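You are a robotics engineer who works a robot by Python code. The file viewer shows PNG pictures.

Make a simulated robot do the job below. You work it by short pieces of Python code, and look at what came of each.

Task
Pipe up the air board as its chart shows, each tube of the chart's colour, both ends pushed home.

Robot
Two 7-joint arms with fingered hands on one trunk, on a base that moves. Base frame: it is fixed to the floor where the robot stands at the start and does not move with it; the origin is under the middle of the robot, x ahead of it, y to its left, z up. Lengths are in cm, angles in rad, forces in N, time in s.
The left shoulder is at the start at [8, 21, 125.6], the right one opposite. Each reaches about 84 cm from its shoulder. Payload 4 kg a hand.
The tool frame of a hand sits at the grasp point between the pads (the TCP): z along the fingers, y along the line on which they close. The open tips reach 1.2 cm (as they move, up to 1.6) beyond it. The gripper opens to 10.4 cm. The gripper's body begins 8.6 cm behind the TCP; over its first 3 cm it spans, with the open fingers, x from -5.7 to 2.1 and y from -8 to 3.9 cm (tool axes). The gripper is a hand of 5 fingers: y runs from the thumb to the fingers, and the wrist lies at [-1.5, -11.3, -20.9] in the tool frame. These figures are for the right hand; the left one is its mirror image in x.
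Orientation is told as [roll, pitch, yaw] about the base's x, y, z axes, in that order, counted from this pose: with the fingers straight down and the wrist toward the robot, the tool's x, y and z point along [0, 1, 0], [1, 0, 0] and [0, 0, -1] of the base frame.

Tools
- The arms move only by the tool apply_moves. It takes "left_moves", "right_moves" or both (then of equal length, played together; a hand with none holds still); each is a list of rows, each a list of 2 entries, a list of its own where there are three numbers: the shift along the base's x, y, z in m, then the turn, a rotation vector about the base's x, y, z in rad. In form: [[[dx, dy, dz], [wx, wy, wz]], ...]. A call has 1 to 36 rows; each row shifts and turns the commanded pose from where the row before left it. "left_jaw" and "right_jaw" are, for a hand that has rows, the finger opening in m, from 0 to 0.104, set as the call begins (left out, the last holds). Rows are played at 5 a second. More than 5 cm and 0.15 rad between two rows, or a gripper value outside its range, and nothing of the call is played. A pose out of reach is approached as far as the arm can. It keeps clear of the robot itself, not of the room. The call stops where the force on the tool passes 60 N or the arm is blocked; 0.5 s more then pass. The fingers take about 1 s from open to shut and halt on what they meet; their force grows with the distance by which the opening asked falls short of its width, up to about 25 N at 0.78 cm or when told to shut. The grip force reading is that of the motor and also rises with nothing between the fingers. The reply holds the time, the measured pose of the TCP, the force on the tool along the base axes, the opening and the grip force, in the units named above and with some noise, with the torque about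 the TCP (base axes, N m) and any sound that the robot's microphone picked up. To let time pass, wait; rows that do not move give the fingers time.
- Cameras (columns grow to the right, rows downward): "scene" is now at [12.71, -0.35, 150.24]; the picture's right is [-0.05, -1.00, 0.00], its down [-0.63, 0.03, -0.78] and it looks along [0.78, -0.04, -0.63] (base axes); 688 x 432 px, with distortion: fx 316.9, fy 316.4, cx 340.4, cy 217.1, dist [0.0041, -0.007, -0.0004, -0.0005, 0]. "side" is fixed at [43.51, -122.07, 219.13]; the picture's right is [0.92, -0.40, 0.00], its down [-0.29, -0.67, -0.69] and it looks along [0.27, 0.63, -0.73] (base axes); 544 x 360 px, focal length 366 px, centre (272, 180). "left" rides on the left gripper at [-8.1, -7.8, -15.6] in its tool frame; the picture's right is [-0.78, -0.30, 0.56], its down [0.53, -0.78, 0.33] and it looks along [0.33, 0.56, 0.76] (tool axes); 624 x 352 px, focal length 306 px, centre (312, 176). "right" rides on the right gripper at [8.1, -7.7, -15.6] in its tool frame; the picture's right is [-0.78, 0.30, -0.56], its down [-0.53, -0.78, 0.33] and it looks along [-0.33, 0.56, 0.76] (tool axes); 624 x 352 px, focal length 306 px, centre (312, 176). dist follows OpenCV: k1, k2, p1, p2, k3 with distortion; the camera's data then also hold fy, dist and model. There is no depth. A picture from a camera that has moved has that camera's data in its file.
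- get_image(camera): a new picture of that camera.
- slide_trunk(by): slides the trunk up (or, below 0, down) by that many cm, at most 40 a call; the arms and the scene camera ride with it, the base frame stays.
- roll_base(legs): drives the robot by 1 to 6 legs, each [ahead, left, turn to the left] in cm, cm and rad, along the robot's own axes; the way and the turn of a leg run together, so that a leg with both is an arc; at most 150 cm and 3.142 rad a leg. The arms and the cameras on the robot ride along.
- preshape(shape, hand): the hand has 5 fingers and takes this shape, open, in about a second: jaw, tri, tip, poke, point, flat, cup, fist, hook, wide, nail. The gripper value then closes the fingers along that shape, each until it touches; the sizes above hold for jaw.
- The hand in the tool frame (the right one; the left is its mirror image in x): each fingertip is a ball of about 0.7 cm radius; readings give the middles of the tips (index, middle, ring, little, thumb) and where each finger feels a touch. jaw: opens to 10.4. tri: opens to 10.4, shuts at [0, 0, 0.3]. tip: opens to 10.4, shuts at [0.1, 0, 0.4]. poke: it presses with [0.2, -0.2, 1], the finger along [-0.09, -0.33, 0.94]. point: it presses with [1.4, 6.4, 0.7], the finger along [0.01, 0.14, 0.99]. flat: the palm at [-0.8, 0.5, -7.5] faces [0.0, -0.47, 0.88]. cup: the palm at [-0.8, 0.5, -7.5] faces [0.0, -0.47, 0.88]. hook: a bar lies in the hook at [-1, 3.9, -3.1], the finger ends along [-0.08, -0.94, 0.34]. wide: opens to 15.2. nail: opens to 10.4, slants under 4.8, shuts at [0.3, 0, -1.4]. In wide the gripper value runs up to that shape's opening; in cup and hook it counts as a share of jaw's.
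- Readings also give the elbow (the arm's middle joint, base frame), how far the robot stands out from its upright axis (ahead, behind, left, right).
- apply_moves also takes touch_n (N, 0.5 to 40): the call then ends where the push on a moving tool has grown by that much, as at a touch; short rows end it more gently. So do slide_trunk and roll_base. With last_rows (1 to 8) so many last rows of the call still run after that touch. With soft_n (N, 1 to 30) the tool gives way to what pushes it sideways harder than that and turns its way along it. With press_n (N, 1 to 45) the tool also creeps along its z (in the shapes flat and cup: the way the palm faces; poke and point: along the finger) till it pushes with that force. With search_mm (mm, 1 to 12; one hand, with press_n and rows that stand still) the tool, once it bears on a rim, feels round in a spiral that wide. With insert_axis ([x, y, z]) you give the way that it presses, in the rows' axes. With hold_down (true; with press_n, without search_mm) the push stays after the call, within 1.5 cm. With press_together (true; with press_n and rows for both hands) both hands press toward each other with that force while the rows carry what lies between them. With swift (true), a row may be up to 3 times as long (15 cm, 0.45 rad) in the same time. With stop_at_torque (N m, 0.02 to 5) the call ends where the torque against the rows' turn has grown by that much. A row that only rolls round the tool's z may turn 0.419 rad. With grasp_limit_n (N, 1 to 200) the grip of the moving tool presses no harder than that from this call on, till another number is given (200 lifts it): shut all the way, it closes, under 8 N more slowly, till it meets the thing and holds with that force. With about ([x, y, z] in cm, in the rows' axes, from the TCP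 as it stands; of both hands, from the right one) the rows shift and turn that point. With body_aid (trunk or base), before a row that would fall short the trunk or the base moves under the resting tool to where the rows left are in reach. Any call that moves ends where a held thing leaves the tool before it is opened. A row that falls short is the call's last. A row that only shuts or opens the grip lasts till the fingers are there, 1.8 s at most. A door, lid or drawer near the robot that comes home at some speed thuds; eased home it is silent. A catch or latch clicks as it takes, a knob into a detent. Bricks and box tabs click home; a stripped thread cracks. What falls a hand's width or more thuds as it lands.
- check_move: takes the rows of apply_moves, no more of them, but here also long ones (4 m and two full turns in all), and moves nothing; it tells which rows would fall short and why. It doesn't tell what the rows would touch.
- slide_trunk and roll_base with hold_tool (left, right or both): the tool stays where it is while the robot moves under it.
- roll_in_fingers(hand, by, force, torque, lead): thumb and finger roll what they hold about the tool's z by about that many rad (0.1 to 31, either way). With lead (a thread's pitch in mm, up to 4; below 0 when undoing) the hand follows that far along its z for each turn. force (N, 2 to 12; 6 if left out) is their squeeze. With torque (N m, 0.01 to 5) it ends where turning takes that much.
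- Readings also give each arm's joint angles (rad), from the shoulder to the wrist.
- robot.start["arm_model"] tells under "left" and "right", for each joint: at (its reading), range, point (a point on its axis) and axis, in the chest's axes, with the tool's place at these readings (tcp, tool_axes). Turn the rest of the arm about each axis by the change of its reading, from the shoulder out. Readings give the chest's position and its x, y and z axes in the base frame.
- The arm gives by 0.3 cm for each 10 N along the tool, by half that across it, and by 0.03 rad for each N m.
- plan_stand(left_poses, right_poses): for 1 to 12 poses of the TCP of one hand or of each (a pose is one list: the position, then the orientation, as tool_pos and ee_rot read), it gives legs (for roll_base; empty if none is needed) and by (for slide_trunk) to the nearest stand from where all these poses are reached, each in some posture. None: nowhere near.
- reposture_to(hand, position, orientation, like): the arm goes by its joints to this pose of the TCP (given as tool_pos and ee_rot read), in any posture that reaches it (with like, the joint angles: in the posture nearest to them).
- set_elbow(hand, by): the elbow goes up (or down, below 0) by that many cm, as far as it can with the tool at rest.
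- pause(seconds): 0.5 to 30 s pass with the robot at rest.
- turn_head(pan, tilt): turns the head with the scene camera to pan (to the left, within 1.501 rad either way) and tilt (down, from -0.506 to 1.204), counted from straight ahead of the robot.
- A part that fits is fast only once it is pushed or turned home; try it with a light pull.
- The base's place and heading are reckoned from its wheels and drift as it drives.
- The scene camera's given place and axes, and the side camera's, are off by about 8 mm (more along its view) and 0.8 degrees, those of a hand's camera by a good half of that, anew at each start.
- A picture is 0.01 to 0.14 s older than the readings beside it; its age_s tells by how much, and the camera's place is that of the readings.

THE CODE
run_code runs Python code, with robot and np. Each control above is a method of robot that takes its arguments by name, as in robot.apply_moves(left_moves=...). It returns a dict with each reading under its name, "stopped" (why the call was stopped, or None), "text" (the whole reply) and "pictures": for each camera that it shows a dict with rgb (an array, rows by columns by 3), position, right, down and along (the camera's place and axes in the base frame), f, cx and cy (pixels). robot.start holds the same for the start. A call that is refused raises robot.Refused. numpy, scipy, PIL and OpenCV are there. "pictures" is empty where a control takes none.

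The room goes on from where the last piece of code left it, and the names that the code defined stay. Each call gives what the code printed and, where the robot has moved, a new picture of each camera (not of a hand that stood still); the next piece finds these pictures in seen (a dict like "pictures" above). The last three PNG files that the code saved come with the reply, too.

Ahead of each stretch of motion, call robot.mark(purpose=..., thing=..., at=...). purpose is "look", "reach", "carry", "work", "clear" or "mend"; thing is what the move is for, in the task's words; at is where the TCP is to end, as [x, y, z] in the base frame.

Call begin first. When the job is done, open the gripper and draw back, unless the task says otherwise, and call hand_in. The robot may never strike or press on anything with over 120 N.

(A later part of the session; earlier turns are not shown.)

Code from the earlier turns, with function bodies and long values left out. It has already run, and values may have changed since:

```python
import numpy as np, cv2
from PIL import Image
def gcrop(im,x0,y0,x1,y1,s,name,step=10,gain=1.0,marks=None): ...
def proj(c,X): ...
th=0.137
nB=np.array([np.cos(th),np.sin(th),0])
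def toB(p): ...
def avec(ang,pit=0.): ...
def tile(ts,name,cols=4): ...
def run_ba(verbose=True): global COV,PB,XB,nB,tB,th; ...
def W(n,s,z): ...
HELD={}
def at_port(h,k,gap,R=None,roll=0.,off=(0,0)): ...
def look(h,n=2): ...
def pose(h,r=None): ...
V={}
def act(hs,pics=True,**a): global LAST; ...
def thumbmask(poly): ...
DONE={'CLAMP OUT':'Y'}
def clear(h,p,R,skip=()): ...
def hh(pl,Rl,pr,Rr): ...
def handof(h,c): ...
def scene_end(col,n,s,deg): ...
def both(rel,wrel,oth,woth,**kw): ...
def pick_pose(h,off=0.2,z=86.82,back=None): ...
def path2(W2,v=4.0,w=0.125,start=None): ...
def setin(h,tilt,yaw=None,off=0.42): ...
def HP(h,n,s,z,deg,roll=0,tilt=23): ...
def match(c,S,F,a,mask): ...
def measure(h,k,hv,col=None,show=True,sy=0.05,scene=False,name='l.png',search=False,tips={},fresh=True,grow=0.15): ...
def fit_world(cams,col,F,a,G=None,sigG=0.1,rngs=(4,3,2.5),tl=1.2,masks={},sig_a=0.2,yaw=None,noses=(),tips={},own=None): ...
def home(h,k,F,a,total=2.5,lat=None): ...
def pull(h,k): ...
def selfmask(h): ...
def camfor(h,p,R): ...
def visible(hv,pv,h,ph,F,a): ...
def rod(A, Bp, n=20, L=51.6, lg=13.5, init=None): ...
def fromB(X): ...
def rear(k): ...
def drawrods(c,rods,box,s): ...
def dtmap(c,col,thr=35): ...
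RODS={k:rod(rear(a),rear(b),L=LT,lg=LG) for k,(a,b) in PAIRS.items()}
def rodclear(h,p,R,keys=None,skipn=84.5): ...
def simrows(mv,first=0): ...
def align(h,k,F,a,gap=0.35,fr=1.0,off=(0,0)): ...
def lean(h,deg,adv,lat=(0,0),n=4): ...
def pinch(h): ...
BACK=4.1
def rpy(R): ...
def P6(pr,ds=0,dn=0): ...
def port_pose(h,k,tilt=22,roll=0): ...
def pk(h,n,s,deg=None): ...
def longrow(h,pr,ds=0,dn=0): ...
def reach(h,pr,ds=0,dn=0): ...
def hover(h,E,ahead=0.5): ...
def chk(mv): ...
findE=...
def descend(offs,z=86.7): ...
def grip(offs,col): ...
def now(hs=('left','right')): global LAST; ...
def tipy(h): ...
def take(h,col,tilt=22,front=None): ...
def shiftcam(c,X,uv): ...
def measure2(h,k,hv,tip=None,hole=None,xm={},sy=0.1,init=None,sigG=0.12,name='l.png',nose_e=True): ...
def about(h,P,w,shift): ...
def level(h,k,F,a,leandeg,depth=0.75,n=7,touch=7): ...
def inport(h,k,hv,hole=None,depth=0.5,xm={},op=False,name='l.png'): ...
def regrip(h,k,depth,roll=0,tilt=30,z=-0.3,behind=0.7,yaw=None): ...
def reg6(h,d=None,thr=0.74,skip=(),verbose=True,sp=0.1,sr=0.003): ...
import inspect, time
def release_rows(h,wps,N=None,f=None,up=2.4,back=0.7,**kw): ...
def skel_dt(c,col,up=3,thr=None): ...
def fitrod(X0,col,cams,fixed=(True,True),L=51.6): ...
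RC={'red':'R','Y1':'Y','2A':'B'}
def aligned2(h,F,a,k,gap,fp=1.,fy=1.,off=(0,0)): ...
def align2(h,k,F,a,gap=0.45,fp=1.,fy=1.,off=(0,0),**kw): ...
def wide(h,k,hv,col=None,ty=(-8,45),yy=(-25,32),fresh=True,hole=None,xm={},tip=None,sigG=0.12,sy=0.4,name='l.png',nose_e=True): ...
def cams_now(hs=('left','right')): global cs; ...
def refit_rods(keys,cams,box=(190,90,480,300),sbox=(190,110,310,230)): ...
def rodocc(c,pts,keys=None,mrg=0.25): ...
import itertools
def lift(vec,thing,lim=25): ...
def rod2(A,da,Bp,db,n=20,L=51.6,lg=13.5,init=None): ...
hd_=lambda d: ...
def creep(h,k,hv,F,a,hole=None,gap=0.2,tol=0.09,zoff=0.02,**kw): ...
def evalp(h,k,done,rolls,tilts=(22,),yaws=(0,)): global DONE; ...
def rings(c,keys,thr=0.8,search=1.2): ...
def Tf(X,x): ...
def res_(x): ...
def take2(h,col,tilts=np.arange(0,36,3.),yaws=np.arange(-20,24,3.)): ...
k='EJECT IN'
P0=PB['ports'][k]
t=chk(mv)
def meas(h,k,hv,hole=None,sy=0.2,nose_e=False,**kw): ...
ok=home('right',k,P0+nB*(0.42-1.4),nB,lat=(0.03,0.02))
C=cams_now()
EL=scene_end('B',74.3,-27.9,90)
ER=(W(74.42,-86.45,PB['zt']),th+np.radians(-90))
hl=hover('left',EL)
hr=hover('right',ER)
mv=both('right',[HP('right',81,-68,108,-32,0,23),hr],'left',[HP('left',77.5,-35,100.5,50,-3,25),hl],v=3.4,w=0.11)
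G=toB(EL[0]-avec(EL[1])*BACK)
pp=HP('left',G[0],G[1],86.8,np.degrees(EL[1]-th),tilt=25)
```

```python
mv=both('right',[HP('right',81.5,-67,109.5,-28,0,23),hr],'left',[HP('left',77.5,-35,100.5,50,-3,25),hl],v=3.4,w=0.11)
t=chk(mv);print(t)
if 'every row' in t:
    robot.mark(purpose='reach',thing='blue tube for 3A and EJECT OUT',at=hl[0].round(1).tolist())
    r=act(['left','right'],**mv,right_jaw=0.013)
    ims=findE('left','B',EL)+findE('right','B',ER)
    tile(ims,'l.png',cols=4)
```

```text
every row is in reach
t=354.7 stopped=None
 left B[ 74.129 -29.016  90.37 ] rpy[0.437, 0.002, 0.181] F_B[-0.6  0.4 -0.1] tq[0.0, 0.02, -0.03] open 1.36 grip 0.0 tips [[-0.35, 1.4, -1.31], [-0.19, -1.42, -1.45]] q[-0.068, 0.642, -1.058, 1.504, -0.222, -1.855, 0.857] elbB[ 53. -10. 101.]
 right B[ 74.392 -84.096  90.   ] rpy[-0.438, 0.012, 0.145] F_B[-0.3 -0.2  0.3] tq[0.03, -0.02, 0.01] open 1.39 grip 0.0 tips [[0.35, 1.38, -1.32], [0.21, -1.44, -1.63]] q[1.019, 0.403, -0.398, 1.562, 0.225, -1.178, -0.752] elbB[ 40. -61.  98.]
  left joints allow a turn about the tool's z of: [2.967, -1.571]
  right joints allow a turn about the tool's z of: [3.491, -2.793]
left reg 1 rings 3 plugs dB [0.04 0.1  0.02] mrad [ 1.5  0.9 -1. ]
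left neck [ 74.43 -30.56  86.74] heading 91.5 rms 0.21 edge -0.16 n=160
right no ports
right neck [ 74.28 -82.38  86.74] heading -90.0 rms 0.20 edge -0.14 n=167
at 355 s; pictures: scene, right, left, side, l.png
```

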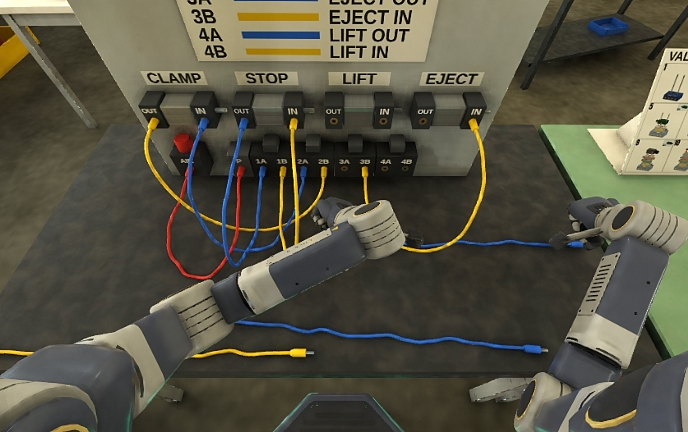

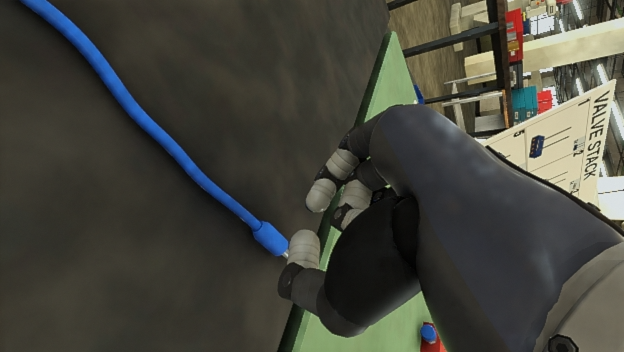

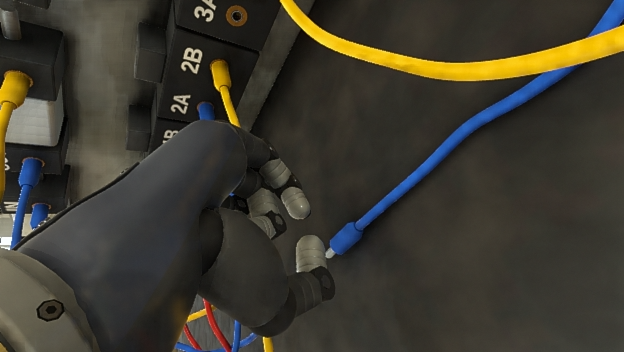

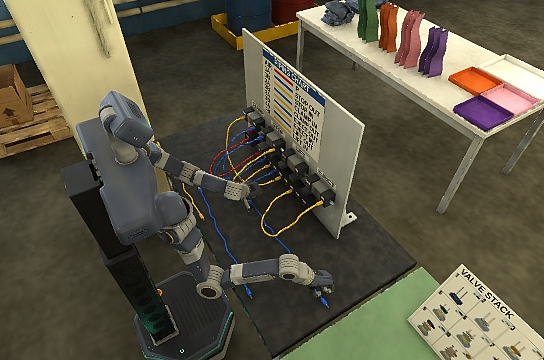

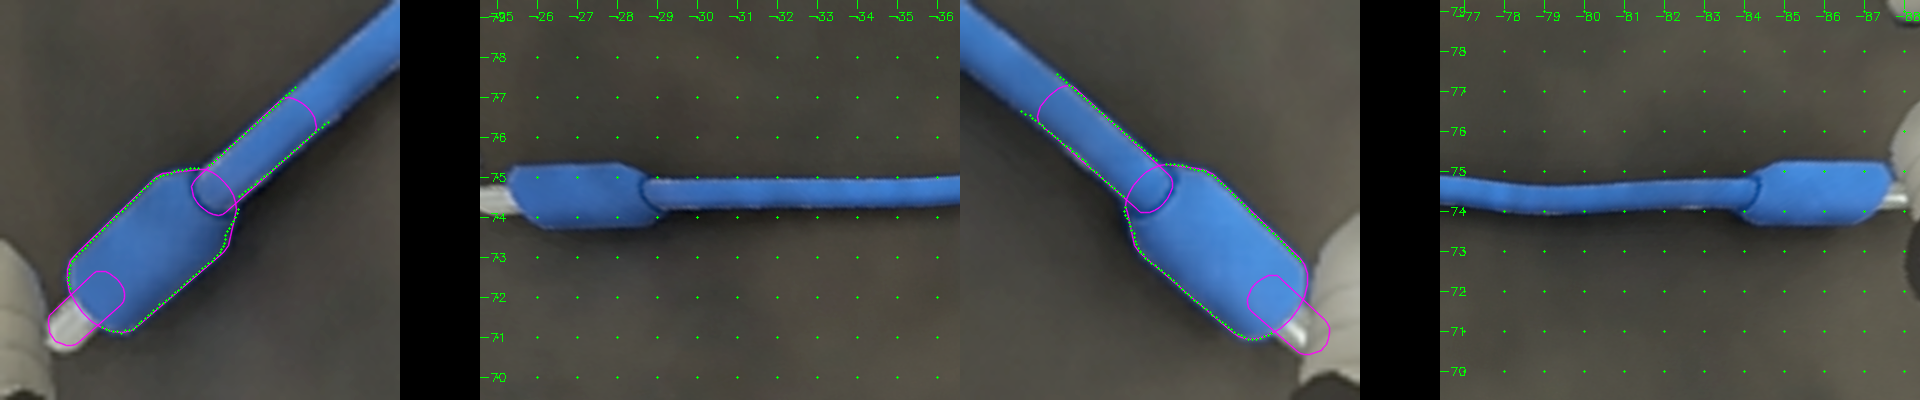

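```python
robot.mark(purpose='reach',thing='blue tube for 3A and EJECT OUT',at=pick_pose('left')[0].round(1).tolist())
print(grip({'left':0.12,'right':0.12},'B'))
```

```text
span start 55.0 max 55.0 end 53.4
t=356.3 stopped=None
 left B[ 74.758 -29.932  85.63 ] rpy[0.437, -0.009, 0.163] F_B[-0.7 -0.9  5.3] tq[-0.06, 0.04, 0.02] open 1.37 grip 0.0 tips [[-0.23, 1.3, -1.42], [-0.19, -1.42, -1.45]] q[-0.08, 0.609, -1.093, 1.372, -0.239, -1.714, 0.929] elbB[ 52. -10. 101.]
 right B[ 74.75  -82.914  85.74 ] rpy[-0.437, -0.003, 0.136] F_B[-0.1 -0.2  0.5] tq[0.01, 0.02, 0.0] open 1.39 grip 0.1 tips [[0.35, 1.38, -1.32], [0.21, -1.44, -1.63]] q[1.0, 0.325, -0.403, 1.501, 0.192, -1.037, -0.744] elbB[ 39. -60.  97.]
  left_touch: [[-0.71, 0.85, -0.77], None, None, None, [-0.78, -0.96, -0.82]]
  left joints allow a turn about the tool's z of: [2.793, -1.571]
  right joints allow a turn about the tool's z of: [3.316, -2.793]
left [[76.12, -30.65, 86.76], [73.4, -30.69, 86.78]] [ 0.22 -0.07  0.03]
right [[76.2, -81.95, 86.66], [73.38, -81.94, 86.99]] [0.22 0.34 0.11]
t=357.4 stopped=None
 left B[ 74.957 -29.879  85.67 ] rpy[0.434, -0.007, 0.165] F_B[ 2.  -0.7  8.5] tq[-0.09, -0.04, 0.0] open 0.07 grip 3.6 tips [[-0.41, 0.71, -1.33], [-0.35, -1.01, -1.39]] q[-0.08, 0.611, -1.089, 1.374, -0.236, -1.712, 0.925] elbB[ 52. -10. 101.]
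 right B[ 74.749 -83.066  85.83 ] rpy[-0.437, -0.004, 0.136] F_B[0.6 0.3 2.9] tq[0.01, 0.04, 0.01] open 0.00 grip 6.0 tips [[0.4, 0.58, -1.15], [0.22, -1.04, -1.38]] q[1.002, 0.326, -0.403, 1.501, 0.194, -1.035, -0.745] elbB[ 39. -60.  96.]
  left_mean force: [1.84, -0.07, 6.29]
  left_touch: [[-0.77, 0.29, -0.57], None, None, None, [-0.76, -0.49, -0.69]]
  right_mean force: [0.36, 0.19, 2.03]
  right_touch: [[0.68, 0.25, -0.57], None, None, None, None]
  left joints allow a turn about the tool's z of: [2.793, -1.571]
  right joints allow a turn about the tool's z of: [3.316, -2.793]
left [[75.68, -30.63, 86.74], [73.96, -30.64, 86.81]]
right [[75.28, -82.11, 86.5], [73.66, -82.17, 86.77]]
left in hand: tilt,yaw [15.2 -2.3] y,off,front,edge [ 0.01  0.36  3.83 -0.35]
right in hand: tilt,yaw [20.2 -4.1] y,off,front,edge [-0.21  0.38  4.27 -0.22]
True
at 358 s; pictures: scene, right, left, side
```

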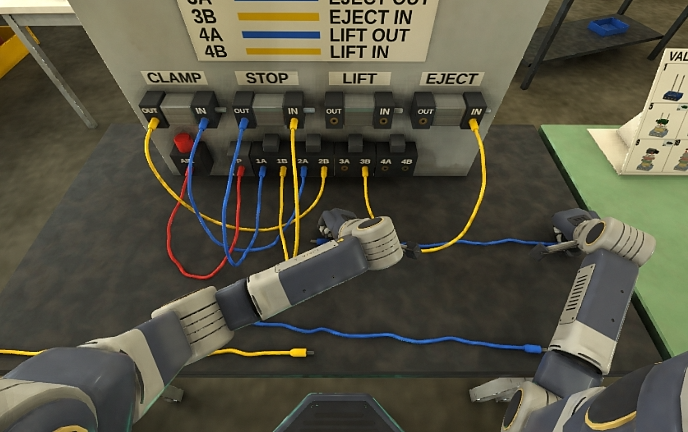

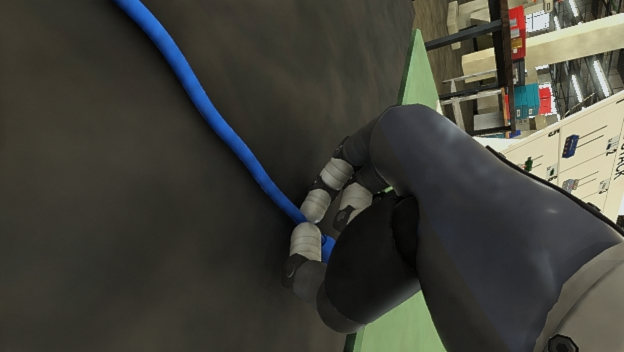

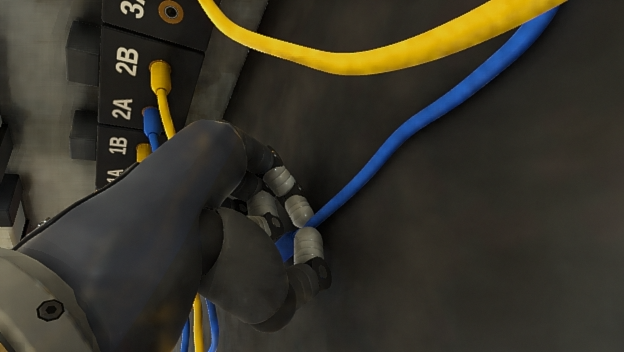

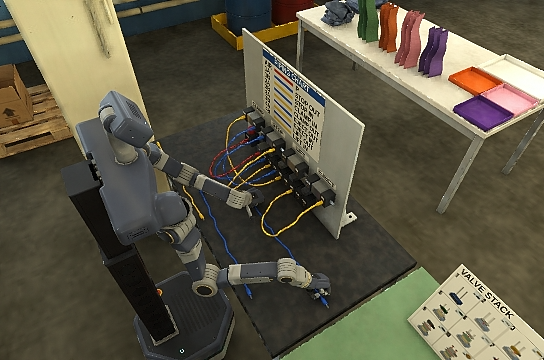

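```python
pL,RL=pose('left');pR,RR_=pose('right')
def sh(p,R,dn,ds,dz): return (p+W(dn,ds,dz),R)
W2={'left':[sh(pL,RL,0,0,1.3),sh(pL,RL,-4,-2,3.6),sh(pL,RL,-10,-3.2,6)],'right':[sh(pR,RR_,0,0,1.3),sh(pR,RR_,-4,-1.6,3.6),sh(pR,RR_,-10,-2.3,6)]}
mv=path2(W2,v=2.0,w=0.1);simrows(mv)
k='3A';P0=PB['ports'][k];Fq=P0-nB*1.9
setin('left',23,yaw=10,off=0.36);HELD['left']['x'][4]=4.0
for ro in(4,8,12):
  pl2=at_port('left',k,0.5,roll=np.radians(ro));ph=at_port('left',k,-1.4,roll=np.radians(ro));pa=at_port('left',k,3,roll=np.radians(ro));print(ro,clear('left',*ph).round(1)[:7],clear('left',*ph)[7:].min().round(1),rodclear('left',*ph),rodclear('left',*pa,keys=['1B','3B']))
  for q in [(84,-52,97,5,18),(84,-51,99,8,22),(84,-51,100,12,25),(85,-52,101,10,25),(84,-50,98,5,10)]:
    pv=HP('right',*q,22);c=camfor('right',*pv);RODS['tmp']=rod2(rear(k)-[2,0,0],[1,0,0],np.array(q[:3])+hd_(q[3])*1.4,hd_(q[3]))
    print('  ',q,visible('right',pv,'left',pl2,Fq,nB),rodocc(c,[P0,Fq+nB*0.7,Fq-nB*0.8],['3B']).round(1),clear('right',*pv).round(1).min(),rodclear('right',*pv,keys=['3B']),'%.1f'%hh(*pl2,*pv))
```

```text
span start 53.2 max 53.2 end 52.3
left board 11.7 table 1.1 plugs 9.8 rods {'Y1': (3.6, 0), '2A': (6.0, 0), '1A': (13.3, 0), '1B': (5.9, 1), '3B': (3.6, 0)} step 2.3 0.000
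right board 20.4 table 1.0 plugs 23.6 rods {'Y1': (42.8, 0), '2A': (46.8, 0), '1A': (53.9, 0), '1B': (42.1, 0), '3B': (11.3, 0)} step 2.2 0.000
hands 19.3; 8 rows: every row is in reach
4 [ 0.3 27.2 27.2  0.9  2.2  4.9  7.5] 1.5 {'Y1': 1.8, '2A': 5.9, '1A': 9.4, '1B': 1.6, '3B': 1.3} {'1B': 1.5, '3B': 2.0}
   (84, -52, 97, 5, 18) ([1, 1, 1, 1, 1, 0], array([330., 138.]), 'dist 36 elev 19 az 27') [-0.1 -0.2  0. ] 2.5 {'3B': -1.7} 11.3
   (84, -51, 99, 8, 22) ([1, 1, 1, 1, 1, 0], array([310., 163.]), 'dist 36 elev 21 az 26') [0.2 0.4 0.5] 2.2 {'3B': -1.6} 10.8
   (84, -51, 100, 12, 25) ([1, 1, 1, 1, 1, 0], array([302., 181.]), 'dist 37 elev 21 az 24') [-0.2 -0.2  0.1] 1.8 {'3B': -0.9} 11.3
   (85, -52, 101, 10, 25) ([1, 1, 1, 1, 1, 0], array([289., 169.]), 'dist 37 elev 22 az 23') [-0.  -0.1  0. ] 0.9 {'3B': -0.7} 12.3
   (84, -50, 98, 5, 10) ([0, 0, 1, 0, 0, 0], array([340., 141.]), 'dist 34 elev 25 az 30') [1.8 1.8 2. ] 3.8 {'3B': -0.4} 9.0
8 [ 0.2 28.6 28.6  0.9  2.2  4.9  7.4] 1.3 {'Y1': 2.0, '2A': 6.1, '1A': 10.9, '1B': 2.5, '3B': 1.0} {'1B': 2.5, '3B': 1.8}
   (84, -52, 97, 5, 18) ([1, 1, 1, 1, 1, 0], array([330., 138.]), 'dist 36 elev 19 az 27') [-0.1 -0.2  0. ] 2.5 {'3B': -1.7} 10.9
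   (84, -51, 99, 8, 22) ([1, 1, 1, 0, 0, 0], array([310., 163.]), 'dist 36 elev 21 az 26') [0.2 0.4 0.5] 2.2 {'3B': -1.6} 10.4
   (84, -51, 100, 12, 25) ([1, 1, 1, 1, 0, 0], array([302., 181.]), 'dist 37 elev 21 az 24') [-0.2 -0.2  0.1] 1.8 {'3B': -0.9} 10.9
   (85, -52, 101, 10, 25) ([1, 1, 1, 0, 0, 0], array([289., 169.]), 'dist 37 elev 22 az 23') [-0.  -0.1  0. ] 0.9 {'3B': -0.7} 11.9
   (84, -50, 98, 5, 10) ([0, 0, 0, 0, 0, 0], array([340., 141.]), 'dist 34 elev 25 az 30') [1.8 1.8 2. ] 3.8 {'3B': -0.4} 8.6
12 [ 0.  29.5 29.9  0.9  2.2  4.9  7.3] 1.0 {'Y1': 2.2, '2A': 6.3, '1A': 12.3, '1B': 3.4, '3B': 0.7} {'1B': 3.6, '3B': 1.5}
   (84, -52, 97, 5, 18) ([1, 1, 1, 0, 0, 0], array([330., 138.]), 'dist 36 elev 19 az 27') [-0.1 -0.2  0. ] 2.5 {'3B': -1.7} 10.6
   (84, -51, 99, 8, 22) ([1, 1, 1, 0, 0, 0], array([310., 163.]), 'dist 36 elev 21 az 26') [0.2 0.4 0.5] 2.2 {'3B': -1.6} 10.0
   (84, -51, 100, 12, 25) ([1, 1, 1, 0, 0, 0], array([302., 181.]), 'dist 37 elev 21 az 24') [-0.2 -0.2  0.1] 1.8 {'3B': -0.9} 10.4
   (85, -52, 101, 10, 25) ([1, 1, 1, 0, 0, 0], array([289., 169.]), 'dist 37 elev 22 az 23') [-0.  -0.1  0. ] 0.9 {'3B': -0.7} 11.5
   (84, -50, 98, 5, 10) ([0, 0, 0, 0, 0, 0], array([340., 141.]), 'dist 34 elev 25 az 30') [1.8 1.8 2. ] 3.8 {'3B': -0.4} 8.2
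at 358 s; pictures: scene, side
```

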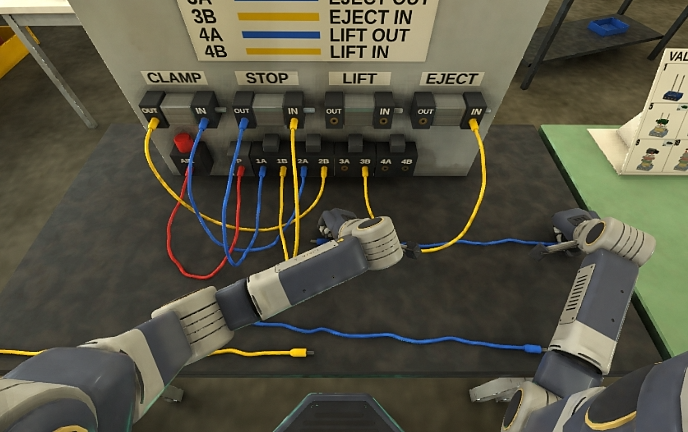

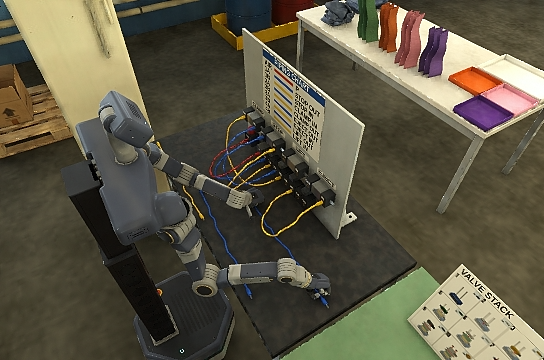

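```python
robot.mark(purpose='carry',thing='blue tube for 3A and EJECT OUT',at=W2['left'][-1][0].round(1).tolist())
r=act(['left','right'],**mv,grasp_limit_n=19)
tile([take2('left','B'),take2('right','B')],'l.png')
def search_view(hv,h,k,roll,grid,keys,minvis=4,minrod=2.0,top=14):
    P0=PB['ports'][k];Fq=P0-nB*1.9;p2=at_port(h,k,0.5,roll=np.radians(roll));o=[]
    for q in itertools.product(*grid):
        pv=HP(hv,*q,23);c=camfor(hv,*pv);uv=proj(c,P0)[0]
        if not(20<uv[0]<604 and 25<uv[1]<330): continue
        ro_=rodocc(c,[P0,Fq+nB*0.7,Fq-nB*0.5],keys).min()
        if ro_<0.3: continue
        rc=min(rodclear(hv,*pv,keys=keys).values())
        if rc<minrod: continue
        nose_=W(*q[:3])+avec(th+np.radians(q[3]))*np.array([[2],[4],[5.6]])
        if min(np.linalg.norm(nose_[:,None]-fromB(RODS[j])[None],axis=2).min() for j in keys)<2.5 or (nose_[-1]@nB)>89.6: continue
        if clear(hv,*pv).min()<2.5: continue
        g=hh(*p2,*pv) if h=='left' else hh(*pv,*p2)
        if g<5: continue
        v=visible(hv,pv,h,p2,Fq,nB)
        if sum(v[0][:minvis])<minvis: continue
        o.append((sum(v[0]),round(float(ro_),1),q,v[1].tolist(),v[2],rc,round(float(g),1)))
    o.sort(key=lambda x:(-x[0],int(x[4].split()[1])));print(len(o))
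    for x in o[:top]:print(x)
    return o
t0=time.time()
o=search_view('right','left','3A',5,((72,76,80,83),(-44,-47,-50,-66,-69),(97,101,105,109),(-5,10,25),(0,15,30)),['3B','1B'],minvis=3);print(time.time()-t0)
```

```text
t=360.1 stopped=None
 left B[ 64.759 -33.043  91.52 ] rpy[0.438, -0.001, 0.165] F_B[ 0.9  0.2 -0.7] tq[-0.01, 0.02, 0.04] open 0.04 grip 8.8 tips [[-0.41, 0.63, -1.4], [-0.28, -0.93, -1.55]] q[-0.49, 0.436, -0.716, 1.644, -0.532, -2.018, 0.796] elbB[ 46. -14.  98.]
 right B[ 64.61  -85.299  91.64 ] rpy[-0.436, -0.003, 0.137] F_B[ 0.7 -0.1 -0.7] tq[0.01, 0.0, 0.0] open 0.00 grip 8.4 tips [[0.58, 0.61, -1.18], [0.34, -1.0, -1.37]] q[1.208, 0.232, -0.29, 1.81, 0.346, -1.312, -1.011] elbB[ 37. -57.  96.]
  left joints allow a turn about the tool's z of: [4.014, -2.269]
  right joints allow a turn about the tool's z of: [4.014, -3.316]
left start 21.0 7.0 4.3 in hand: tilt,yaw [21.6  5.8] y,off,front,edge [-0.08  0.37  4.13 -0.23]
right start 24.0 -8.0 4.3 in hand: tilt,yaw [25.3 -3.2] y,off,front,edge [-0.2   0.42  4.37 -1.31]
147
(6, 1.1, (83, -66, 97, 10, 0), [405.0, 83.0], 'dist 47 elev 17 az 21', 4.4, 24.7)
(6, 0.8, (83, -66, 97, 10, 15), [352.0, 104.0], 'dist 49 elev 14 az 20', 5.9, 25.3)
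(6, 0.5, (83, -66, 97, 10, 30), [307.0, 130.0], 'dist 50 elev 10 az 19', 6.6, 26.1)
(6, 1.2, (83, -66, 101, 10, 15), [330.0, 114.0], 'dist 50 elev 18 az 20', 4.5, 25.5)
(6, 0.9, (83, -69, 97, -5, 15), [327.0, 39.0], 'dist 50 elev 14 az 23', 8.2, 27.9)
(6, 1.0, (83, -69, 97, 10, 0), [408.0, 74.0], 'dist 50 elev 16 az 20', 7.2, 27.7)
(6, 0.9, (83, -66, 101, 10, 30), [287.0, 142.0], 'dist 51 elev 15 az 19', 5.1, 26.3)
(6, 0.6, (83, -69, 97, -5, 30), [274.0, 73.0], 'dist 51 elev 10 az 22', 8.9, 28.7)
(6, 1.0, (83, -69, 101, -5, 15), [304.0, 52.0], 'dist 51 elev 18 az 23', 7.1, 28.1)
(6, 1.0, (83, -69, 101, 10, 0), [383.0, 81.0], 'dist 51 elev 21 az 20', 6.7, 27.7)
(6, 1.3, (83, -66, 105, 10, 30), [267.0, 154.0], 'dist 52 elev 19 az 19', 5.0, 26.8)
(6, 0.8, (83, -69, 97, 10, 15), [353.0, 96.0], 'dist 52 elev 13 az 19', 8.6, 28.3)
(6, 1.0, (83, -69, 101, -5, 30), [253.0, 87.0], 'dist 52 elev 14 az 22', 7.6, 28.9)
(6, 1.2, (80, -66, 105, 25, 30), [303.0, 213.0], 'dist 53 elev 18 az 17', 5.3, 27.4)
7.043384552001953
at 362 s; pictures: scene, right, left, side, l.png
```

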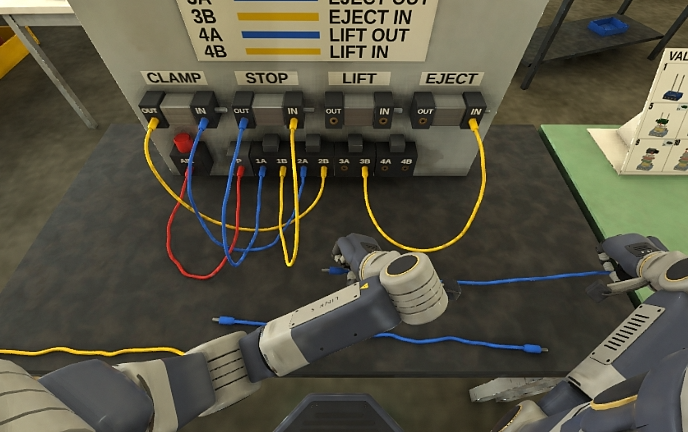

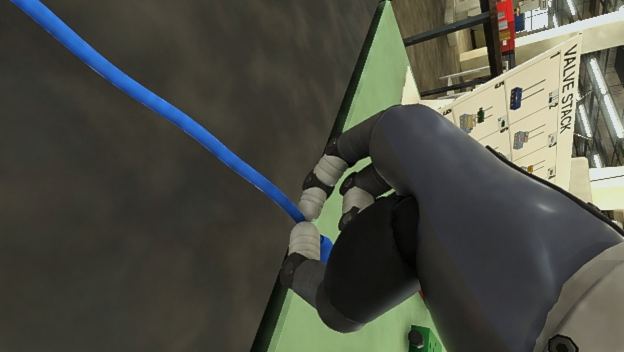

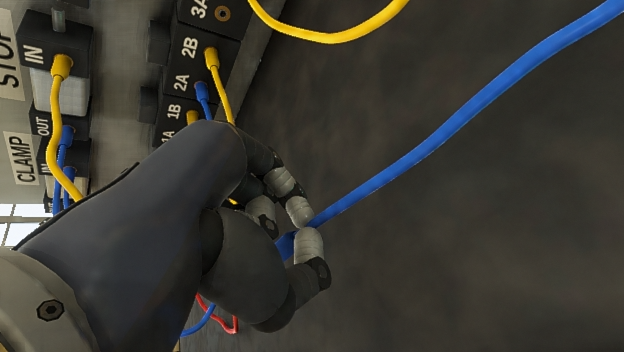

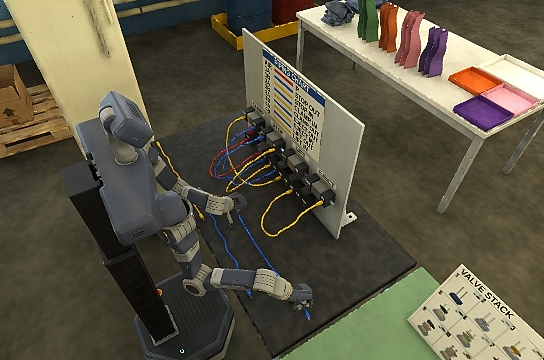

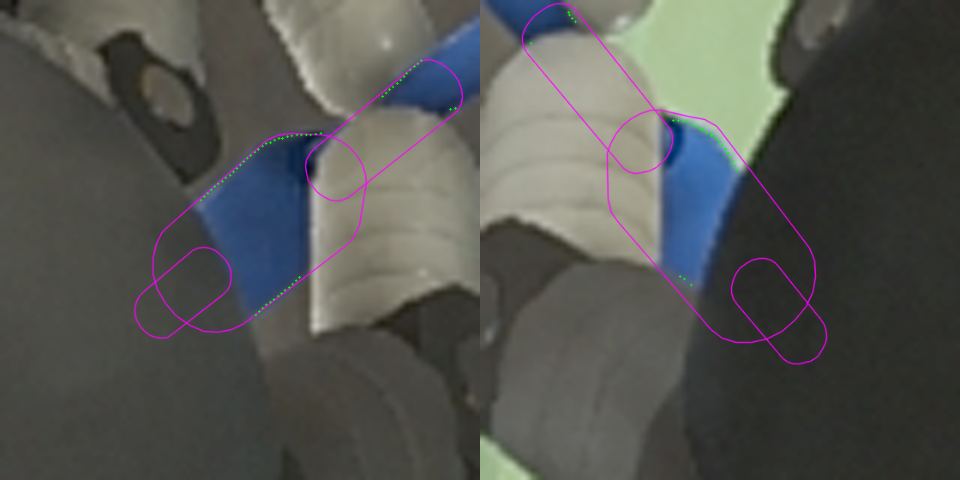

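```python
for x in [x for x in o if x[2][1]>-60][:14]: print(x)
print()
for x in [x for x in o if x[2][1]==-66 and x[2][0]<=76][:10]: print(x)
for q in [(76,-66,97,10),(72,-66,97,10),(76,-65,101,10),(76,-64,105,10)]:
    X=rod2(rear('3A')-[3,0,0],[1,0,0],np.array(q[:3])+hd_(q[3])*1.4,hd_(q[3]));print(q,X[::2].round(0).tolist())
```

```text
(4, 2.2, (83, -44, 105, 25, 30), [266.0, 278.0], 'dist 33 elev 31 az 24', 3.3, 6.7)
(4, 2.6, (83, -44, 109, 25, 30), [236.0, 293.0], 'dist 35 elev 37 az 24', 6.8, 8.8)
(4, 2.4, (83, -47, 105, 25, 15), [291.0, 233.0], 'dist 36 elev 34 az 24', 3.9, 8.7)
(4, 1.7, (83, -47, 105, 25, 30), [272.0, 261.0], 'dist 36 elev 28 az 22', 2.2, 9.1)
(4, 2.8, (83, -47, 109, 25, 15), [264.0, 240.0], 'dist 38 elev 39 az 24', 6.1, 11.0)
(4, 2.4, (83, -47, 109, 25, 30), [244.0, 276.0], 'dist 38 elev 34 az 22', 4.7, 11.4)
(4, 2.3, (83, -50, 109, 25, 30), [251.0, 261.0], 'dist 40 elev 32 az 20', 2.6, 13.8)
(4, 2.6, (83, -50, 109, 25, 15), [274.0, 227.0], 'dist 41 elev 36 az 22', 4.1, 13.3)
(3, 2.4, (83, -44, 105, 10, 30), [253.0, 247.0], 'dist 33 elev 33 az 33', 3.9, 6.5)
(3, 2.3, (80, -44, 105, 25, 30), [282.0, 299.0], 'dist 34 elev 31 az 29', 3.8, 7.5)
(3, 2.6, (83, -44, 105, 25, 15), [282.0, 249.0], 'dist 34 elev 37 az 27', 6.6, 6.3)
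(3, 2.1, (83, -47, 101, 10, 15), [310.0, 190.0], 'dist 34 elev 30 az 32', 2.6, 7.0)
(3, 2.8, (83, -44, 109, 10, 30), [223.0, 262.0], 'dist 35 elev 39 az 33', 7.1, 8.5)
(3, 2.6, (83, -47, 105, 10, 15), [281.0, 199.0], 'dist 36 elev 36 az 32', 4.2, 8.4)

(5, 0.7, (76, -66, 97, -5, 0), [404.0, 62.0], 'dist 49 elev 18 az 33', 3.9, 25.3)
(5, 0.6, (76, -66, 97, -5, 30), [300.0, 114.0], 'dist 51 elev 10 az 31', 5.1, 26.7)
(5, 0.8, (76, -66, 101, -5, 15), [326.0, 96.0], 'dist 51 elev 19 az 32', 4.1, 26.1)
(5, 1.0, (76, -66, 101, 10, 30), [309.0, 173.0], 'dist 53 elev 15 az 26', 5.1, 27.2)
(5, 0.8, (76, -66, 105, -5, 30), [261.0, 138.0], 'dist 53 elev 20 az 31', 5.5, 27.6)
(4, 1.6, (76, -66, 101, -5, 0), [378.0, 70.0], 'dist 50 elev 23 az 33', 3.5, 25.5)
(4, 1.3, (72, -66, 97, -5, 0), [412.0, 82.0], 'dist 51 elev 18 az 37', 4.6, 26.4)
(4, 1.4, (72, -66, 101, -5, 15), [337.0, 113.0], 'dist 53 elev 19 az 35', 5.5, 27.4)
(4, 1.4, (72, -66, 105, -5, 30), [274.0, 153.0], 'dist 55 elev 20 az 34', 7.3, 28.7)
(4, 0.6, (76, -66, 109, 10, 30), [271.0, 194.0], 'dist 56 elev 23 az 26', 7.8, 28.9)
(76, -66, 97, 10) [[85.0, -33.0, 94.0], [80.0, -34.0, 93.0], [76.0, -36.0, 90.0], [73.0, -40.0, 88.0], [70.0, -44.0, 87.0], [69.0, -49.0, 86.0], [68.0, -54.0, 87.0], [68.0, -58.0, 89.0], [70.0, -62.0, 92.0], [73.0, -65.0, 95.0], [77.0, -66.0, 97.0]]
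(72, -66, 97, 10) [[85.0, -33.0, 94.0], [80.0, -34.0, 93.0], [76.0, -36.0, 90.0], [73.0, -39.0, 88.0], [70.0, -43.0, 87.0], [67.0, -48.0, 87.0], [66.0, -53.0, 87.0], [65.0, -57.0, 89.0], [66.0, -62.0, 92.0], [69.0, -65.0, 95.0], [73.0, -66.0, 97.0]]
(76, -65, 101, 10) [[85.0, -33.0, 94.0], [80.0, -34.0, 93.0], [76.0, -36.0, 91.0], [73.0, -40.0, 89.0], [70.0, -44.0, 88.0], [68.0, -49.0, 88.0], [68.0, -54.0, 90.0], [68.0, -58.0, 92.0], [70.0, -62.0, 96.0], [73.0, -64.0, 99.0], [77.0, -65.0, 101.0]]
(76, -64, 105, 10) [[85.0, -33.0, 94.0], [80.0, -34.0, 93.0], [76.0, -37.0, 91.0], [73.0, -40.0, 90.0], [70.0, -45.0, 90.0], [68.0, -49.0, 90.0], [68.0, -54.0, 93.0], [68.0, -58.0, 96.0], [70.0, -61.0, 99.0], [73.0, -63.0, 103.0], [77.0, -64.0, 105.0]]
at 362 s; pictures: none, as the robot has not moved
```

```python
setin('left',22,yaw=7,off=0.37);HELD['left']['x'][4]=4.1;HELD['right']['x'][4]=4.3;setin('right',23,yaw=-5,off=0.38)
pl=at_port('left',k,2.1,roll=np.radians(6));pl2=at_port('left',k,0.5,roll=np.radians(6));ph=at_port('left',k,-1.4,roll=np.radians(6));print(rodclear('left',*ph),clear('left',*ph).round(1)[:7])
for q in [(82.5,-47,105.5,20,24),(83,-46.5,104,22,22),(83,-46,103,20,18),(83,-47,103,15,18),(83.5,-46,102,18,12)]:
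    pv=HP('right',*q,23);c=camfor('right',*pv)
    print('  ',q,visible('right',pv,'left',pl2,Fq,nB),clear('right',*pv).round(1).min(),rodclear('right',*pv,keys=['3B']),'%.1f'%hh(*pl2,*pv),reach('right',pv)[:120])
```

```text
{'Y1': 2.0, '2A': 6.1, '1A': 9.8, '1B': 1.6, '3B': 1.2} [ 0.4 27.5 27.4  1.2  2.3  5.2  7.5]
   (82.5, -47, 105.5, 20, 24) ([1, 1, 1, 0, 0, 0], array([274., 243.]), 'dist 36 elev 32 az 26') 4.7 {'3B': 3.1} 9.1 every row is in reach
   (83, -46.5, 104, 22, 22) ([1, 1, 1, 0, 0, 0], array([286., 239.]), 'dist 35 elev 31 az 25') 4.2 {'3B': 3.1} 7.9 every row is in reach
   (83, -46, 103, 20, 18) ([1, 1, 1, 0, 0, 0], array([296., 227.]), 'dist 34 elev 31 az 27') 4.3 {'3B': 3.8} 6.9 every row is in reach
   (83, -47, 103, 15, 18) ([1, 1, 1, 0, 0, 0], array([294., 211.]), 'dist 35 elev 31 az 29') 4.4 {'3B': 2.9} 7.7 every row is in reach
   (83.5, -46, 102, 18, 12) ([0, 1, 1, 0, 0, 0], array([309., 208.]), 'dist 34 elev 32 az 28') 4.0 {'3B': 4.2} 6.3 every row is in reach
at 362 s; pictures: scene, side
```

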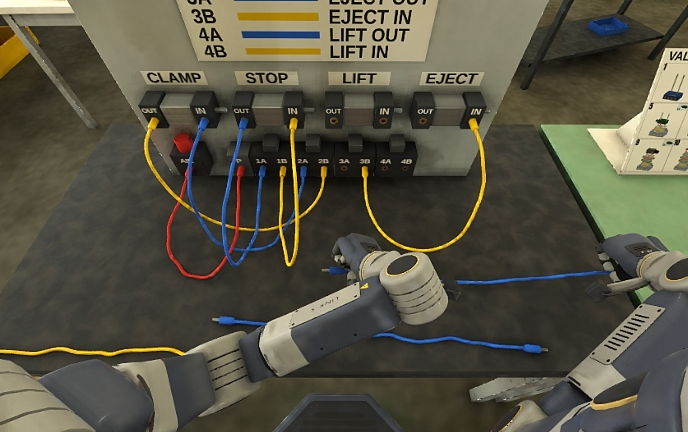

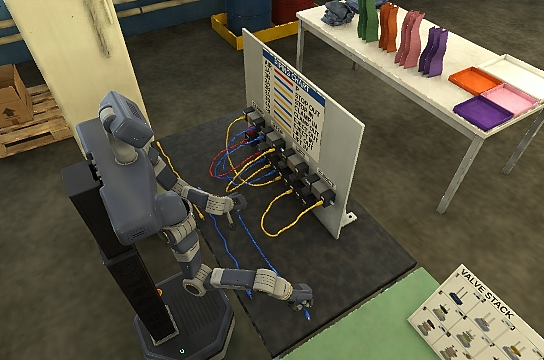

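```python
pv=HP('right',82.8,-46.8,104.5,20,23,23)
W2={'left':[HP('left',66,-35,100.5,66,0,26),HP('left',70.5,-34.5,102,40,3,26),HP('left',78,-33.2,99.5,17,6,24),pl],
    'right':[HP('right',65,-74,103,-60,0,26),HP('right',68.5,-59,110,-22,6,26),HP('right',76,-49.5,108.5,8,16,24),pv]}
mv=path2(W2,v=3.3,w=0.105);simrows(mv)
```

```text
span start 52.3 max 52.3 end 16.8
left board 3.7 table 6.9 plugs 3.7 rods {'Y1': (3.1, 20), '2A': (6.8, 20), '1A': (10.5, 20), '1B': (1.9, 20), '3B': (1.8, 20)} step 2.8 0.087
right board 4.4 table 6.9 plugs 5.3 rods {'Y1': (20.3, 20), '2A': (24.3, 20), '1A': (31.0, 20), '1B': (20.3, 20), '3B': (2.9, 20)} step 3.1 0.103
hands 8.2; 21 rows: every row is in reach
at 362 s; pictures: scene, side
```

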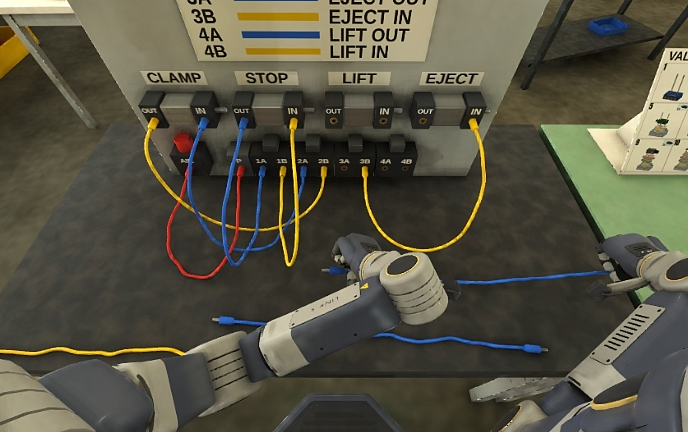

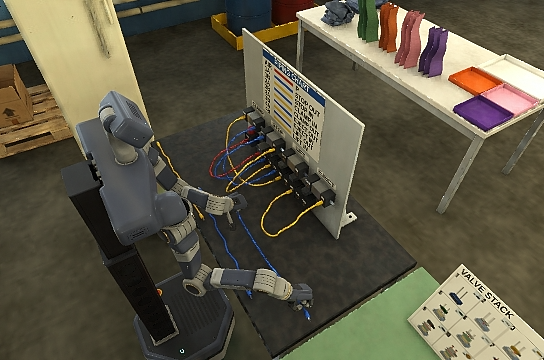

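```python
robot.mark(purpose='carry',thing='blue tube to 3A',at=pl[0].round(1).tolist())
r=act(['left','right'],**mv)
F,a=wide('left',k,'right')
reg6('left',skip=(k,));reg6('right');
```

```text
t=366.9 stopped=None
 left B[ 84.279 -32.459  93.28 ] rpy[0.393, 0.102, -1.311] F_B[-0.5  0.1 -0.9] tq[0.01, 0.01, 0.02] open 0.00 grip 8.4 tips [[-0.82, 0.65, -1.32], [-0.38, -0.92, -1.45]] q[0.002, 0.688, -0.508, 1.349, 0.574, -1.339, -1.047] elbB[ 53.  -9. 102.]
 right B[ 83.384 -45.895 103.77 ] rpy[-0.398, -0.404, 2.066] F_B[-0.4  0.1 -1.1] tq[0.02, 0.0, 0.01] open 0.00 grip 8.3 tips [[0.58, 0.61, -1.18], [0.44, -1.01, -1.48]] q[0.574, 0.97, -0.654, 1.056, 1.682, -1.691, -1.712] elbB[ 55. -67. 107.]
  left joints allow a turn about the tool's z of: [2.094, -2.793]
  right joints allow a turn about the tool's z of: [3.142, -1.571]
search [[4.0, -8.0, -25.0, 4.2], [4.0, -8.0, -25.0, 4.0], [4.0, -8.0, -22.0, 4.2]]
left nose-port [-2.37  0.77  2.  ] axis [0.923 0.143 0.357] sd [0.14 0.13 0.18] edge [-0.8 -0.2] behind 3.92 tilt 2.0 yaw -3.9 Gres [-0.01 -0.11  0.02]
left reg 1 rings 0 plugs dB [-0.04 -0.04  0.04] mrad [-0.5 -0.9 -1.7]
right reg 3 rings 0 plugs dB [ 0.18 -0.12 -0.01] mrad [5.1 3.1 0.1]
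at 371 s; pictures: scene, right, left, side, l.png
```

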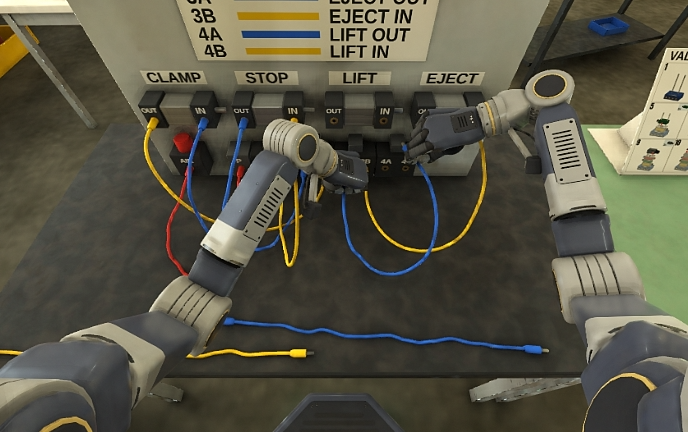

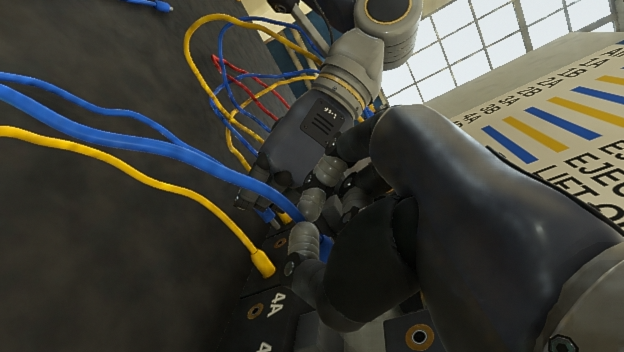

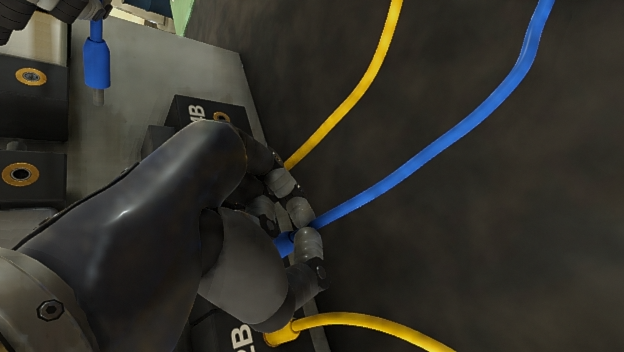

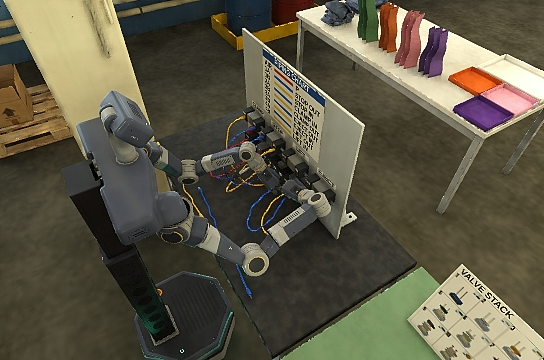

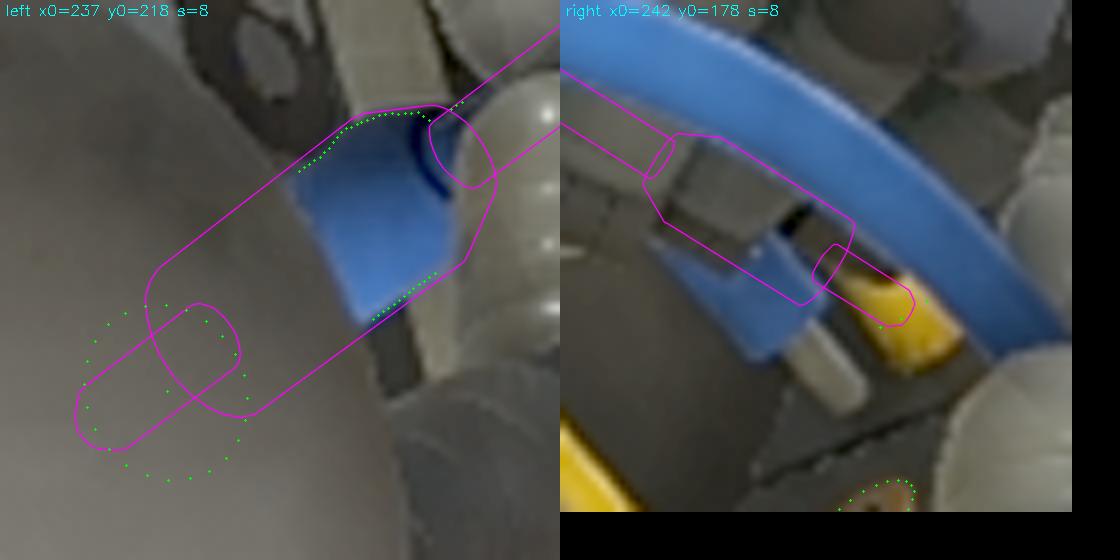

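```python
print(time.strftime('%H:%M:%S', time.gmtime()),k,DONE)
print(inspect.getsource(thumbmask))
V['left']=look('left',4);V['right']=look('right',8)
XM={'right':[(230,165),(330,165),(330,235),(297,226),(285,210),(270,199),(255,190),(230,180)]}
HELD['left']['x'][4]=4.1;setin('left',22,yaw=8,off=0.37)
F,a=measure2('left','3A','right',xm=XM,sy=0.3,nose_e=True)
Image.fromarray(gcrop(V['right']['rgb'],235,185,315,285,8,None,gain=1.8)).save('a.png')
print(V['left']['reading']['left_fingertips'],V['left']['reading']['left_gripper_force'])
```

```text
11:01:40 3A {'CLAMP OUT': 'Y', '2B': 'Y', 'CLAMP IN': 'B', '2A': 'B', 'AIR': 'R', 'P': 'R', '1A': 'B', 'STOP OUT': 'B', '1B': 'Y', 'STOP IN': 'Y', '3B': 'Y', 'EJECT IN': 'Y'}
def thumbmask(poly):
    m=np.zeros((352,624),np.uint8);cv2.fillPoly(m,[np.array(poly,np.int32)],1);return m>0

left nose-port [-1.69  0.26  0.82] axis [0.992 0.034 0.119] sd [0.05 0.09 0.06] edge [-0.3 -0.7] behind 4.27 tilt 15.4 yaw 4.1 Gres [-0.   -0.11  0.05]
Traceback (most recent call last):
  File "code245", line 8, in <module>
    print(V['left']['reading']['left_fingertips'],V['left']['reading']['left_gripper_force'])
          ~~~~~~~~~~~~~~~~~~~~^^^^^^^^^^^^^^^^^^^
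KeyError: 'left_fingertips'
at 371 s; pictures: l.png, a.png
```

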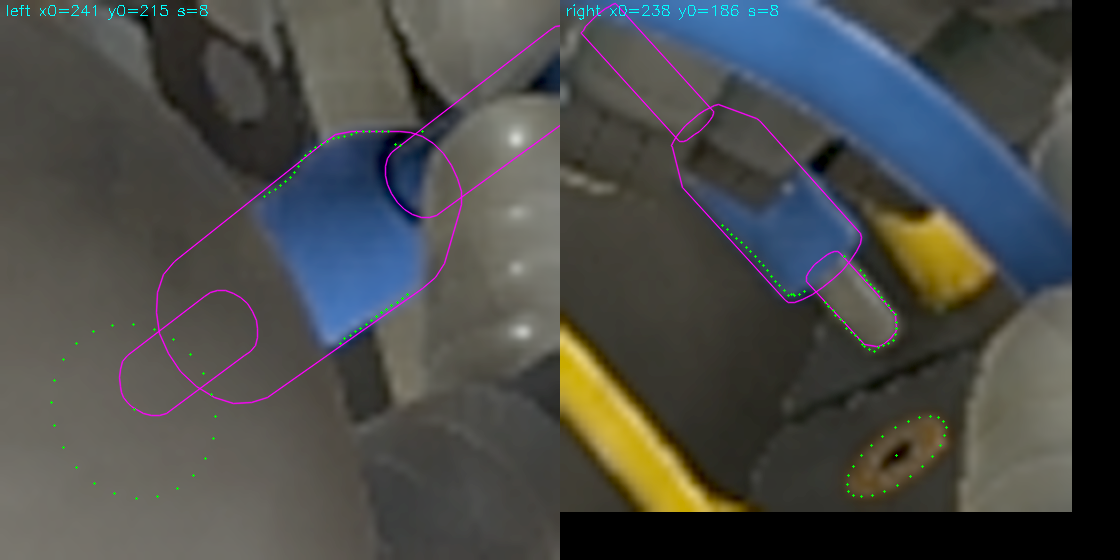

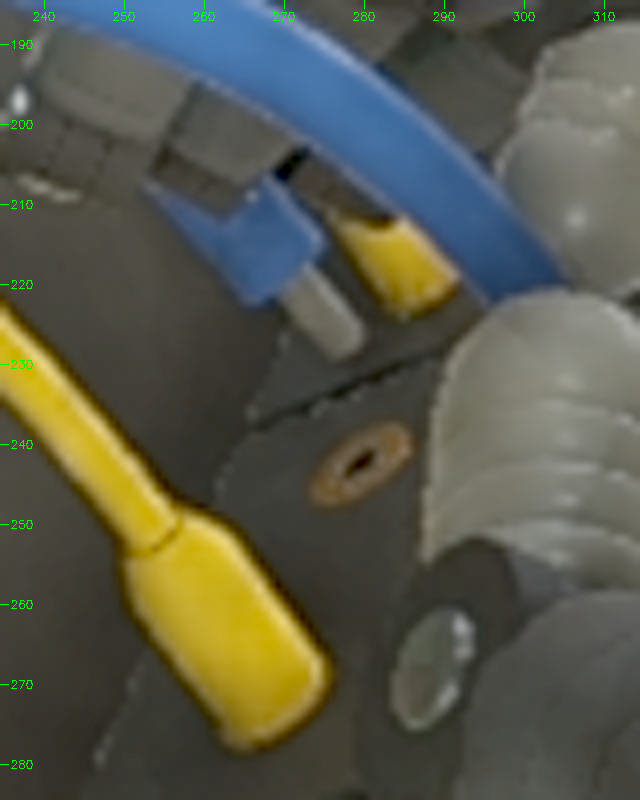

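```python
k='3A';P0=PB['ports'][k]
p_,R_,_=aligned2('left',F,a,k,-1.4,0.6,0.4);print(rodclear('left',p_,R_),clear('left',p_,R_)[7:].min().round(1))
r=align2('left',k,F,a,gap=0.45,fp=0.6,fy=0.4)
F,a=meas('left',k,'right',xm=XM,sy=0.3,nose_e=True)
```

```text
{'Y1': 1.7, '2A': 6.0, '1A': 9.5, '1B': 1.4, '3B': 1.0} 1.1
axis after [0.999 0.02  0.048] clear at home [-0.1 26.9 26.8  0.9  1.9  4.9]
t=372.2 stopped=None
 left B[ 85.154 -32.703  92.51 ] rpy[0.321, 0.113, -1.336] F_B[-0.7  0.4 -0.3] tq[-0.02, 0.01, -0.02] open 0.00 grip 9.1 tips [[-0.36, 0.59, -1.33], [-0.2, -0.9, -1.55]] q[-0.023, 0.759, -0.489, 1.222, 0.637, -1.358, -1.073] elbB[ 55. -10. 103.]
  left joints allow a turn about the tool's z of: [1.396, -2.618]
left nose-port [-0.69 -0.14 -0.14] axis [0.997 0.007 0.083] sd [0.06 0.09 0.07] edge [-0.4 -1.2] behind 4.14 tilt 13.1 yaw 4.5 Gres [ 0.   -0.06  0.01]
at 372 s; pictures: scene, left, side, l.png
```

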